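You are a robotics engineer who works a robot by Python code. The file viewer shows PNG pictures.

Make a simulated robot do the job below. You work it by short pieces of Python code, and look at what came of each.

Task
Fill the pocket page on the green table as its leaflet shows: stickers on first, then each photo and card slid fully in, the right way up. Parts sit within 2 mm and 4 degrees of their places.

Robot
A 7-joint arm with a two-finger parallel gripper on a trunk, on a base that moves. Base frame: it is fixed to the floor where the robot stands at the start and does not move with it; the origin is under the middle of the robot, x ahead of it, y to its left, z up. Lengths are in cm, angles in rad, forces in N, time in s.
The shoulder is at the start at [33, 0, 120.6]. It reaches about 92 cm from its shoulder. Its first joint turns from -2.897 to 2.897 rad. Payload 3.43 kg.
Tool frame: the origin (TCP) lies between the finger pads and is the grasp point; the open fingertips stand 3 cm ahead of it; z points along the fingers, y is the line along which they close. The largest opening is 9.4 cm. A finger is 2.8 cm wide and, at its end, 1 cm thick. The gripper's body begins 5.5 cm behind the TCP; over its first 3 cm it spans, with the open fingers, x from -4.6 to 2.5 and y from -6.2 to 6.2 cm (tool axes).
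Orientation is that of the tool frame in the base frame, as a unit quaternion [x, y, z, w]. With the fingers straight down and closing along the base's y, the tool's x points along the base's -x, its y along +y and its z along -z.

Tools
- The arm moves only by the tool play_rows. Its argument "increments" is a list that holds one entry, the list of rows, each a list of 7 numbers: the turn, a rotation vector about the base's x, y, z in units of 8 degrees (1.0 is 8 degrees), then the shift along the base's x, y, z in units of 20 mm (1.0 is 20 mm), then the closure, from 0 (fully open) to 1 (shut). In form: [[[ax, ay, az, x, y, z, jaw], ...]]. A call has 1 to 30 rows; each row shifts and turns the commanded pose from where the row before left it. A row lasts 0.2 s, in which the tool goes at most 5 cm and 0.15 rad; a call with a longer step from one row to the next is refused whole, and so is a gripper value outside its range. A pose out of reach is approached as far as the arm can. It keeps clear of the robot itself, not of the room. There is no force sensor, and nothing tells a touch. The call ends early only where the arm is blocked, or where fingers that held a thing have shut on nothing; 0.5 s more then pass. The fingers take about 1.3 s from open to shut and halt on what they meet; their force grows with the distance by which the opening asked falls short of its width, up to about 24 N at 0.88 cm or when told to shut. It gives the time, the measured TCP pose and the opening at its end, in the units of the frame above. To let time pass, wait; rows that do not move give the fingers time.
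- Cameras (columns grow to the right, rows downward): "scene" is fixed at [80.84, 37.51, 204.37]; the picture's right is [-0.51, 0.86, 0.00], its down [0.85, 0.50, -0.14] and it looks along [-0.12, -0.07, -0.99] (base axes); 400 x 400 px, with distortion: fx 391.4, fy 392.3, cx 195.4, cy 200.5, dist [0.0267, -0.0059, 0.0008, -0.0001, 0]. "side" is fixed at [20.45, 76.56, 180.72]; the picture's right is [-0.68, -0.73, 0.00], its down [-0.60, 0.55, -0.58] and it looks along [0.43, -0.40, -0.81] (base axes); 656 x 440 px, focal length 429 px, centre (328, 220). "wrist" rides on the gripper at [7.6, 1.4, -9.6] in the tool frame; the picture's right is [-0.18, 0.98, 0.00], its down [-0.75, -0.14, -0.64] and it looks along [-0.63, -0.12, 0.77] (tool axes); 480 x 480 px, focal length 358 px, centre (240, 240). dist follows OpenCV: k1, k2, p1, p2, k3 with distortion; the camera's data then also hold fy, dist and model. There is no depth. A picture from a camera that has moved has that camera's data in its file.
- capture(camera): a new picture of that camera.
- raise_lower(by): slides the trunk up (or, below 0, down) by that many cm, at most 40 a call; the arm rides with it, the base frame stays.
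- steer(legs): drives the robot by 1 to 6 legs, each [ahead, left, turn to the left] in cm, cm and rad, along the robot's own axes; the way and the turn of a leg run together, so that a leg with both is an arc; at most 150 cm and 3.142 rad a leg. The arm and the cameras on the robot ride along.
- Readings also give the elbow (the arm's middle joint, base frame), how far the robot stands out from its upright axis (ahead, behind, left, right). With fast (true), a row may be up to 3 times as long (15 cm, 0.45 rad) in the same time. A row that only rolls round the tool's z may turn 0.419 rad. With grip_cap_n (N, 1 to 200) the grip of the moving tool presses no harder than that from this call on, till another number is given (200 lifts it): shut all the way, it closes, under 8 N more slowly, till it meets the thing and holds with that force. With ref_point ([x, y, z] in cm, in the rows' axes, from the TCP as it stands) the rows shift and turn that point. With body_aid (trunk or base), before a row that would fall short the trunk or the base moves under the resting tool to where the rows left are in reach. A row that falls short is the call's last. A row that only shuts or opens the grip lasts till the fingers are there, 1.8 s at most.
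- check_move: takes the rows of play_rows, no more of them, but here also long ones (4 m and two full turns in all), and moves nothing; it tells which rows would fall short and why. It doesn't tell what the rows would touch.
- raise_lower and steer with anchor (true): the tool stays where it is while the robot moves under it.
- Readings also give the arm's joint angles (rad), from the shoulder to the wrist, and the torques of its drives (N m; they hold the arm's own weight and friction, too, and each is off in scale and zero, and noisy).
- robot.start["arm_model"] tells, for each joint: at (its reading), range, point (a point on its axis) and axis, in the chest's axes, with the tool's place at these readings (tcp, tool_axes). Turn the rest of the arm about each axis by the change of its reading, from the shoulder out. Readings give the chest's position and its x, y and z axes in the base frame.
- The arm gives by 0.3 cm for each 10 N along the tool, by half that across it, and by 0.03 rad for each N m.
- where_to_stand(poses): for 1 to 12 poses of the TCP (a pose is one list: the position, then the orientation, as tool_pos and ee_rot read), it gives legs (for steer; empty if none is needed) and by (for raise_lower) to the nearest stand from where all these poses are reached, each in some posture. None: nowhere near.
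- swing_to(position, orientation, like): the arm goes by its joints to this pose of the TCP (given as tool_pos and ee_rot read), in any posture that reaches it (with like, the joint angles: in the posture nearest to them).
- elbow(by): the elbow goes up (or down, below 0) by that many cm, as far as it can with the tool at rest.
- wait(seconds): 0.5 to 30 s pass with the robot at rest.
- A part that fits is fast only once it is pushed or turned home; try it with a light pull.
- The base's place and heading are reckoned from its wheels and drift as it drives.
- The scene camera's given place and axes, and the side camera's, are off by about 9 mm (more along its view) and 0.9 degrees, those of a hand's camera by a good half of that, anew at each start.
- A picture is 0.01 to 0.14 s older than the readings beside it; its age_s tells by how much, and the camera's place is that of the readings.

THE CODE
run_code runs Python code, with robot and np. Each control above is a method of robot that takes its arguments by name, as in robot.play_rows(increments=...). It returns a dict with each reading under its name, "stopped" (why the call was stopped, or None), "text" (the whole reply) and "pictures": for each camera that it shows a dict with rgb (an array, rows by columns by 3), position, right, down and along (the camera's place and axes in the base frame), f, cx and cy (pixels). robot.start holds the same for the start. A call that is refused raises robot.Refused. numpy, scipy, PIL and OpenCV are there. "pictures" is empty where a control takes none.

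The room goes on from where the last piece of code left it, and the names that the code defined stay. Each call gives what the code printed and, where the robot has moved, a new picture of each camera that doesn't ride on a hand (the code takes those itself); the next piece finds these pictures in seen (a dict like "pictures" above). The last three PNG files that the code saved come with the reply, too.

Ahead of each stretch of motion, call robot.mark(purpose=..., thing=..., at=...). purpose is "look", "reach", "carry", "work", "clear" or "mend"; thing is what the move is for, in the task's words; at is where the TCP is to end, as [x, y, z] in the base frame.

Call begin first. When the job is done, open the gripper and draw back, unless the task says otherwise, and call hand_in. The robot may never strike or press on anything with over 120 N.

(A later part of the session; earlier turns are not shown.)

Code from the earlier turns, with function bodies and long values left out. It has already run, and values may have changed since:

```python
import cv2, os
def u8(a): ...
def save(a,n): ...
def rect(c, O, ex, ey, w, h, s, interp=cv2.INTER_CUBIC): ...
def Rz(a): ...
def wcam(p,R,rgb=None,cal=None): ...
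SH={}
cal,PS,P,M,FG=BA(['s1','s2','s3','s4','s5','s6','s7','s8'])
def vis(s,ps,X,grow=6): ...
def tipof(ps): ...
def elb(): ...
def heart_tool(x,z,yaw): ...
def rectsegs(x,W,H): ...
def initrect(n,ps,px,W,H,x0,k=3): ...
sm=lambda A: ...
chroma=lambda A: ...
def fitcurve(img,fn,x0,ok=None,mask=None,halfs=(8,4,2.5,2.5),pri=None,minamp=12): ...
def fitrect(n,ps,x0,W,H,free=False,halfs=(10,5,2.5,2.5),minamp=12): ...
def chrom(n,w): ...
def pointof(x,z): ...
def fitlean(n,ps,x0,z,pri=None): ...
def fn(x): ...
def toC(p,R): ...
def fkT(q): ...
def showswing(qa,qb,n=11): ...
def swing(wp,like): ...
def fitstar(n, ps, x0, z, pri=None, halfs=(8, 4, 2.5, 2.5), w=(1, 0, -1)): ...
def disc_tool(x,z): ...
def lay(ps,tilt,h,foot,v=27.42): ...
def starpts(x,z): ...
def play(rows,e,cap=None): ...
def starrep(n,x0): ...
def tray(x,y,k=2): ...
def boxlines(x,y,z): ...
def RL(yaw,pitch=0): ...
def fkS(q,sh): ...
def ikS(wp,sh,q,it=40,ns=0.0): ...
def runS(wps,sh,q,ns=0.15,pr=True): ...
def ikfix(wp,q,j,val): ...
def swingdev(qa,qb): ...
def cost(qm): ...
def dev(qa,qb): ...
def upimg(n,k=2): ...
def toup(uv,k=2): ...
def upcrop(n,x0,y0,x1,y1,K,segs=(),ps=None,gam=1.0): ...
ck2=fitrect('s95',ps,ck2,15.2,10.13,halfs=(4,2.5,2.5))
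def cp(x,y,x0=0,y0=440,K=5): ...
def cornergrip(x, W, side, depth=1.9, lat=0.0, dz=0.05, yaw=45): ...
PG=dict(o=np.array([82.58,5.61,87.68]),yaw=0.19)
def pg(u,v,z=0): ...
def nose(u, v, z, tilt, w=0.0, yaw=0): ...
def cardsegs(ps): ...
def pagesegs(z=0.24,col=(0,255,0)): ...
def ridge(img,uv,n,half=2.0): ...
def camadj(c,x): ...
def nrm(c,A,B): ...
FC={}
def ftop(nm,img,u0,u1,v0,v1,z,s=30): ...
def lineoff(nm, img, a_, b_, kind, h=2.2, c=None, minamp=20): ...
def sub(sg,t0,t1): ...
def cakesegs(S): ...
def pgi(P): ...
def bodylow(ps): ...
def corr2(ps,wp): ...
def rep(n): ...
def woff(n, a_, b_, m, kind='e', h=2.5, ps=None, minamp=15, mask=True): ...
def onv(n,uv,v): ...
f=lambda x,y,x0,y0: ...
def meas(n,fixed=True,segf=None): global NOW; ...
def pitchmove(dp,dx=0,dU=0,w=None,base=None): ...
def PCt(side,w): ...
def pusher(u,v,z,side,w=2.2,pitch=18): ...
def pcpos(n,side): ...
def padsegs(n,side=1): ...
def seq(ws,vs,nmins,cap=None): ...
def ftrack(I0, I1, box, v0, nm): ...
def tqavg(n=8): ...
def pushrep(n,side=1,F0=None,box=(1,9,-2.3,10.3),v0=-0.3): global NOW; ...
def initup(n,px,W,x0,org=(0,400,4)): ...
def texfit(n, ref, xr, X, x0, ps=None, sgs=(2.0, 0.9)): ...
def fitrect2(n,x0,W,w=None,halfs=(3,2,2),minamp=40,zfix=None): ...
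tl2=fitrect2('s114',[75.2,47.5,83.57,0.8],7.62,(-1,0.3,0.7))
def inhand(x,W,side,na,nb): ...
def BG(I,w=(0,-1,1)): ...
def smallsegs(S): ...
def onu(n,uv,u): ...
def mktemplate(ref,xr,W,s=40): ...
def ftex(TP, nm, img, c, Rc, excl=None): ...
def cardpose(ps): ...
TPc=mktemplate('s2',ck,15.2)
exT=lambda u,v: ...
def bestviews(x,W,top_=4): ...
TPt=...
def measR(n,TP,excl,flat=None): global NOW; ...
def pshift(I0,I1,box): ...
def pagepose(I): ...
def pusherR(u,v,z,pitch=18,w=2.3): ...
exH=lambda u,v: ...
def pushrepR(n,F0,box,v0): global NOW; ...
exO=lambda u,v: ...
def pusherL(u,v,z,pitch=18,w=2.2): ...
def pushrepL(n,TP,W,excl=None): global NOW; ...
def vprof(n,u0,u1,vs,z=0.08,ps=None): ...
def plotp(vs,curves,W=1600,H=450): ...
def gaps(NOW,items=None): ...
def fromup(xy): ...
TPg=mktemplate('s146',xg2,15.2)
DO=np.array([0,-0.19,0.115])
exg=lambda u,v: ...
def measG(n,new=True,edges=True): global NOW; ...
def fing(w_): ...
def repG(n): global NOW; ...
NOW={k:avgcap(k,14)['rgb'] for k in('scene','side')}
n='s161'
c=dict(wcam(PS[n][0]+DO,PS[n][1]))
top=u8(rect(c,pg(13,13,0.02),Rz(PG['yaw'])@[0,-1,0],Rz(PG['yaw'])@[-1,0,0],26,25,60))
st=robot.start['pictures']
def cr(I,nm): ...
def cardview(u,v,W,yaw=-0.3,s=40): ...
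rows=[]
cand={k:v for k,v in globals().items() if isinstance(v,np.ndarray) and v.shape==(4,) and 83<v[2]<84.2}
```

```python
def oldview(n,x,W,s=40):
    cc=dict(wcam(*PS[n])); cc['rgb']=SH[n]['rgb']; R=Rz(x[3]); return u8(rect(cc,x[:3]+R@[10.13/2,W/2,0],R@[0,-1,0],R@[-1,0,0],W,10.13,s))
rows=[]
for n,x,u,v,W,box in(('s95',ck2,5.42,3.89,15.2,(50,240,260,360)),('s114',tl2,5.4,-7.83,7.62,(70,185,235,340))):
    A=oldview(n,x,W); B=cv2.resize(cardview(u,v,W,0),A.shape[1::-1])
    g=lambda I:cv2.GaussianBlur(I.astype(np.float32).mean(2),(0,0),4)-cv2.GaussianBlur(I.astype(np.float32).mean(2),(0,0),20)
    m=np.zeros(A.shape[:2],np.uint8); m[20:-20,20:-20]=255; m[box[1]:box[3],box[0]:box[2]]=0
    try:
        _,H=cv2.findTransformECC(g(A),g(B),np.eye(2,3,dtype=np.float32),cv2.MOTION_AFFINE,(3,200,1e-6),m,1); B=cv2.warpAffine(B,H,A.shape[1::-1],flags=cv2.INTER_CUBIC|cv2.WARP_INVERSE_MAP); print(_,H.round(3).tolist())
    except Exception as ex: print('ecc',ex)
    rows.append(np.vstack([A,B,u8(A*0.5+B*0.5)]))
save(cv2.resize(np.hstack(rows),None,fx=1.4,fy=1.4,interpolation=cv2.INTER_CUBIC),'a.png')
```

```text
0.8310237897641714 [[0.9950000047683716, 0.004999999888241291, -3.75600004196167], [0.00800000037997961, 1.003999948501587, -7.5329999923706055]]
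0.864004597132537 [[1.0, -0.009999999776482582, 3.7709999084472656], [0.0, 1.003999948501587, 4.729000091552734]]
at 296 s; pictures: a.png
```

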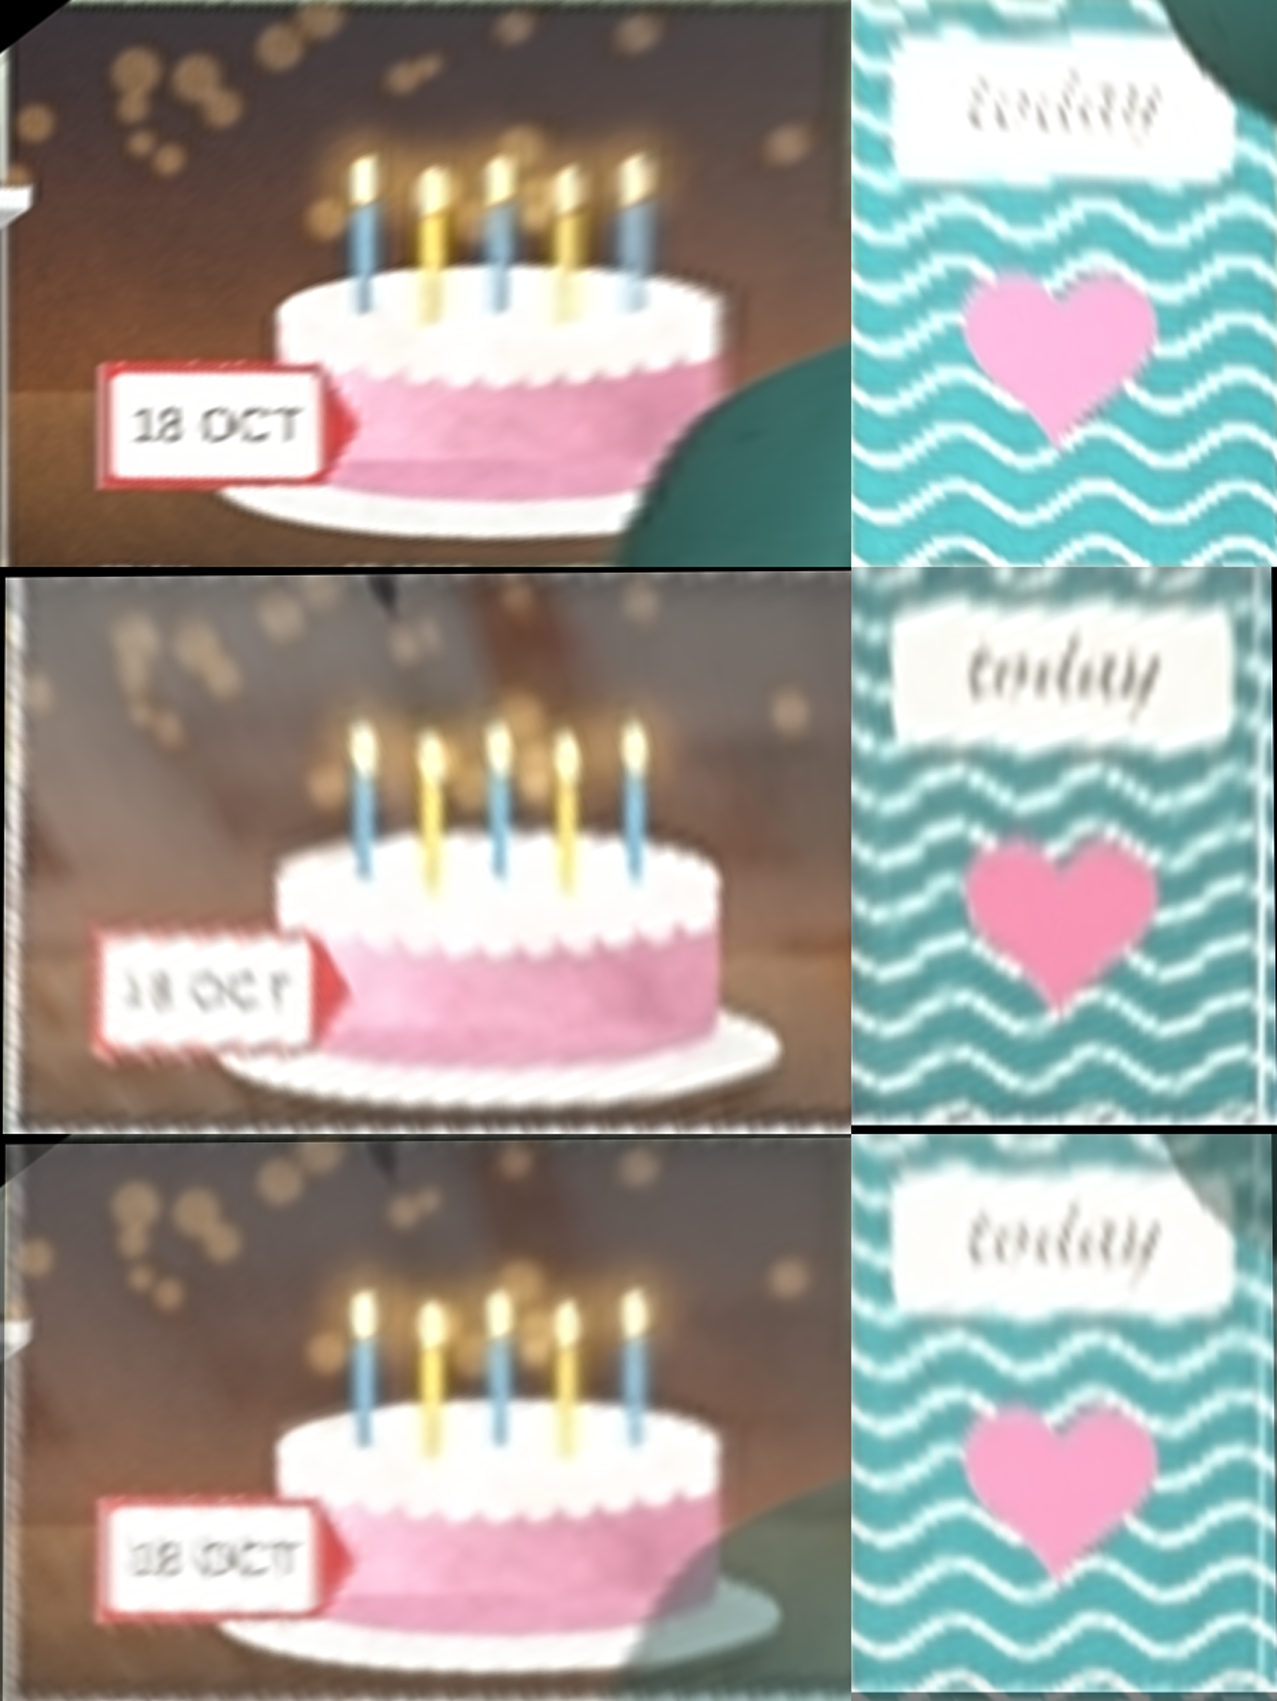

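```python
s_=40; W=15.2; TA=u8(TPc['I'])
def view(cc,cen,yaw):
    R=Rz(yaw); return cv2.resize(u8(rect(cc,cen+R@[10.13/2,W/2,0],R@[0,-1,0],R@[-1,0,0],W,10.13,s_)),TA.shape[1::-1])
def feat(I): J=np.minimum(I.astype(np.float32),235).mean(2); return cv2.GaussianBlur(J,(0,0),5)-cv2.GaussianBlur(J,(0,0),25)
def wc_(n,d=0): cc=dict(wcam(PS[n][0]+d,PS[n][1])); cc['rgb']=SH[n]['rgb']; return cc
def fc_(nm,I): cc=dict(FC[nm]); cc['rgb']=I[nm]; return cc
V=[('s95 before',wc_('s95'),ck2[:3],ck2[3],'s95')]
V+=[(n,wc_(n,np.array([0.06,0.17,0])),pg(5.4,vv,0.02),PG['yaw'],n) for n,vv in(('s107',5.3),('s110',3.9),('s113',3.85))]
V+=[('s161',wc_('s161',DO),pg(5.42,3.89,0.02),PG['yaw'],None),('scene',fc_('scene',NOW),pg(5.45,4.05,0),PG['yaw']-.3,None),('side',fc_('side',NOW),pg(5.45,4.05,0),PG['yaw']-.3,None)]
ims=[]
for name,cc,cen,yaw,n in V:
    B=view(cc,cen,yaw); m=np.zeros(B.shape[:2],np.uint8); m[25:-15,45:-25]=255; m[225:385,30:290]=0
    if n:
        X=cen+TPc['L'].reshape(-1,3)@Rz(yaw).T; vm=vis(SH[n],PS[n],X,4).reshape(m.shape); m[cv2.dilate((~vm).astype(np.uint8),np.ones((41,41)))>0]=0
    try:
        q,H=cv2.findTransformECC(feat(TA),feat(B),np.eye(2,3,dtype=np.float32),cv2.MOTION_EUCLIDEAN,(3,300,1e-6),m,1); B=cv2.warpAffine(B,H,TA.shape[1::-1],flags=cv2.INTER_CUBIC|cv2.WARP_INVERSE_MAP)
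    except Exception as ex: q=0
    L=cen+[-2.5,3.65,0]; d=L-cc['position']; print(name,'ecc %.2f'%q,'parallax per h (u,v)',(d[:2]/-d[2]).round(2))
    B=cv2.resize(B[100:400,20:420],None,fx=1.6,fy=1.6,interpolation=cv2.INTER_CUBIC)
    for x_ in(66,195,250,255,351): cv2.line(B,(int((x_-20)*1.6),0),(int((x_-20)*1.6),999),(0,255,0),1)
    for y_ in(258,348): cv2.line(B,(0,int((y_-100)*1.6)),(999,int((y_-100)*1.6)),(0,255,0),1)
    cv2.putText(B,name,(5,25),0,0.8,(255,255,0),2); ims.append(B)
B=cv2.resize(TA[100:400,20:420],None,fx=1.6,fy=1.6,interpolation=cv2.INTER_CUBIC)
for x_ in(66,195,250,255,351): cv2.line(B,(int((x_-20)*1.6),0),(int((x_-20)*1.6),999),(0,255,0),1)
ims+=[B,B*0]
save(np.vstack([np.hstack(ims[i:i+3]) for i in(0,3,6)]),'a.png')
```

```text
s95 before ecc 0.97 parallax per h (u,v) [ 0.83 -1.96]
s107 ecc 0.00 parallax per h (u,v) [ 0.13 -5.29]
s110 ecc 0.00 parallax per h (u,v) [ 0.13 -5.22]
s113 ecc 0.94 parallax per h (u,v) [ 0.16 -5.27]
s161 ecc 0.95 parallax per h (u,v) [1.82 0.95]
scene ecc 0.96 parallax per h (u,v) [-0.03  0.08]
side ecc 0.98 parallax per h (u,v) [ 0.39 -0.54]
at 296 s; pictures: a.png
```

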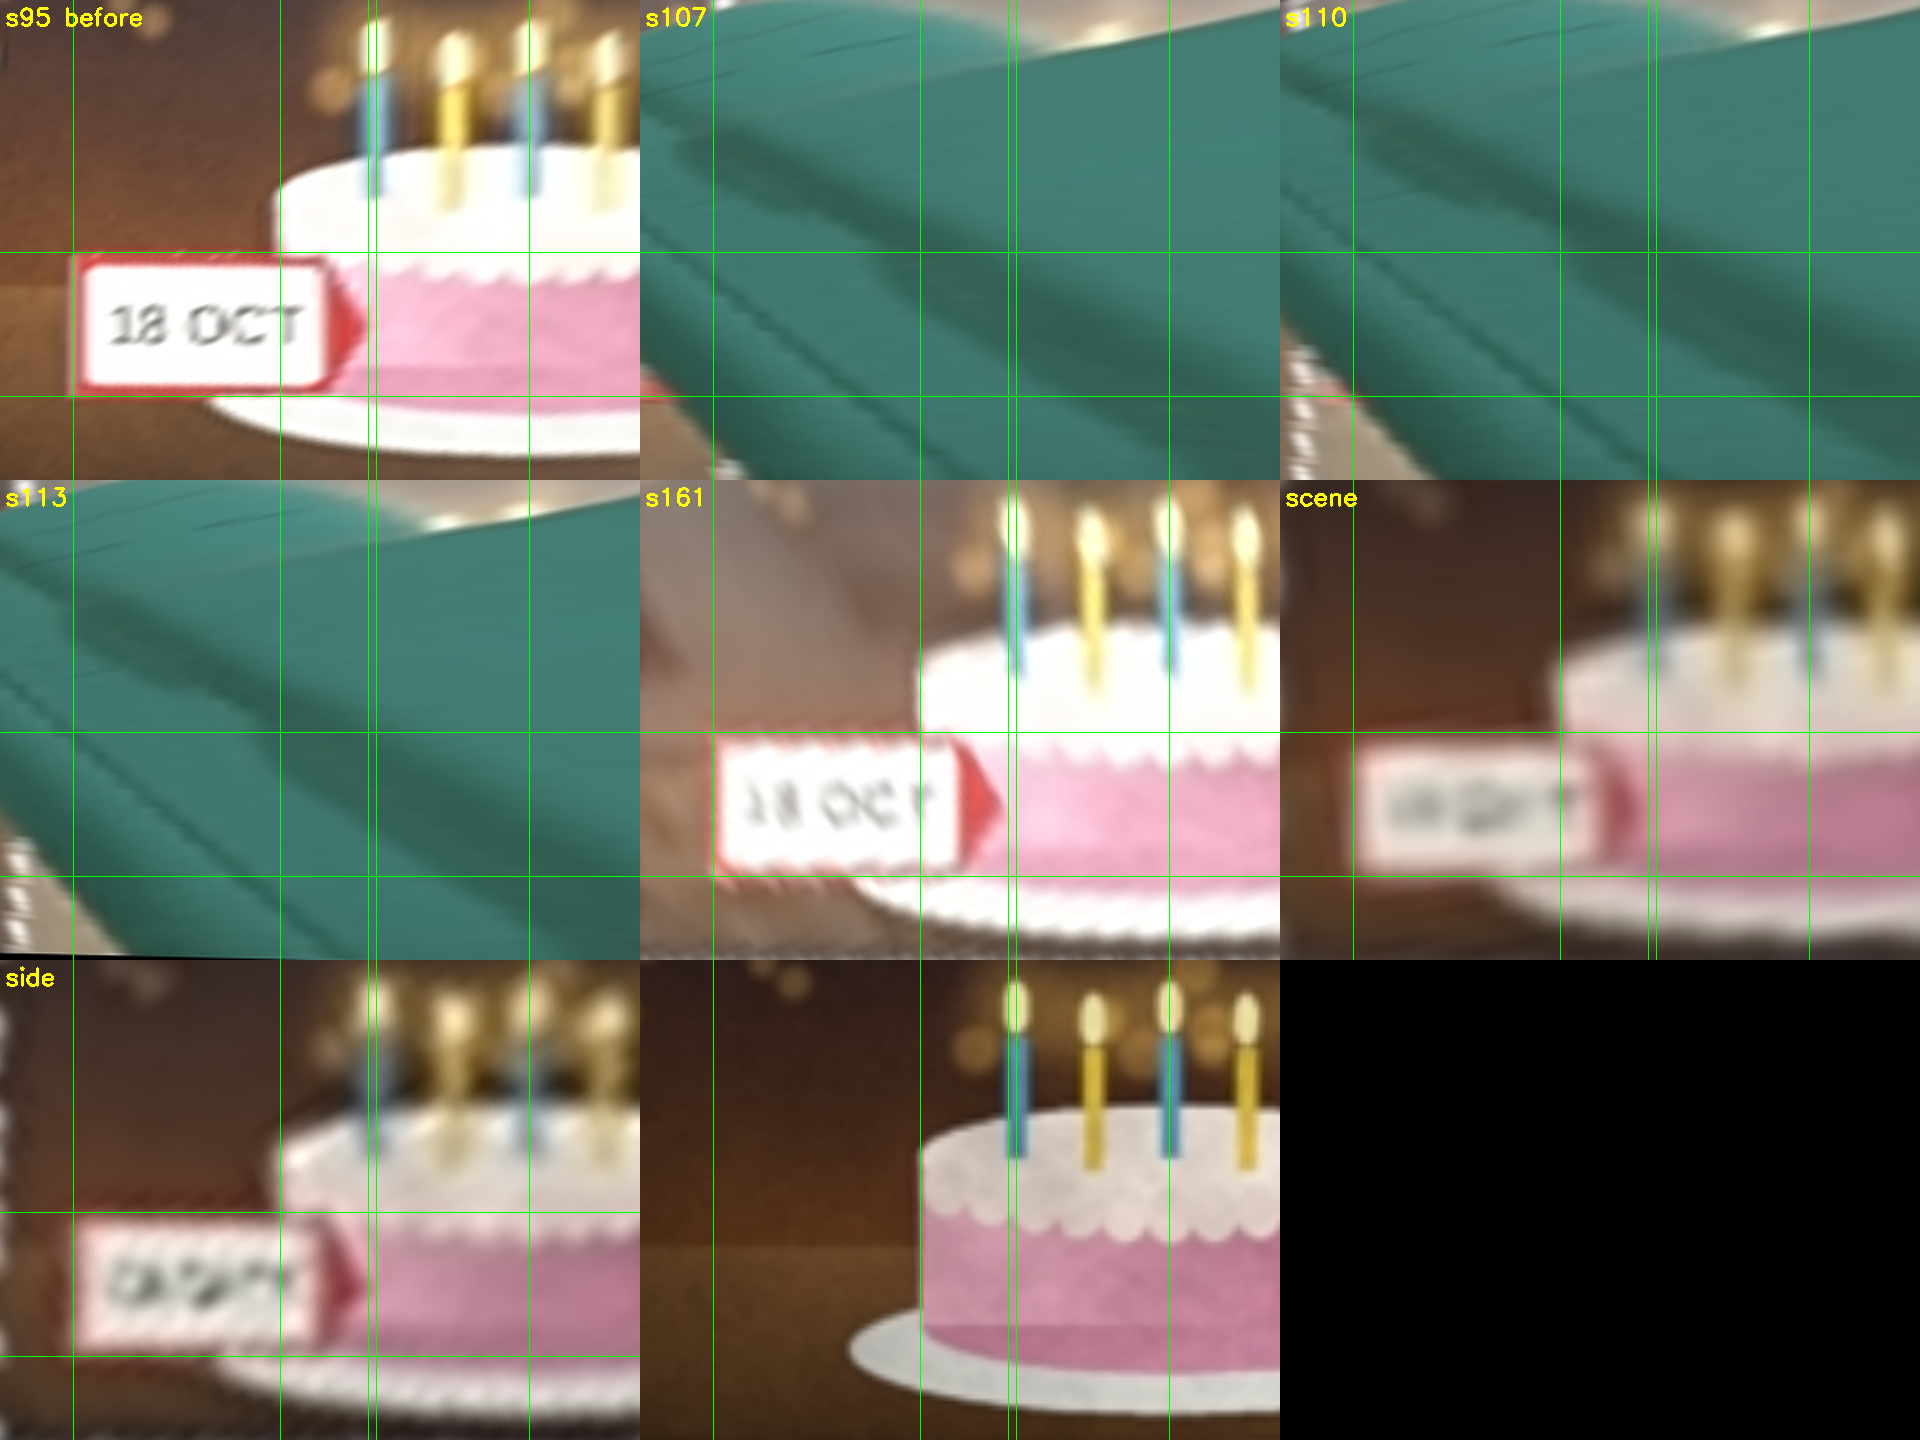

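Request:
hand_in()

```text
Handed in.
```

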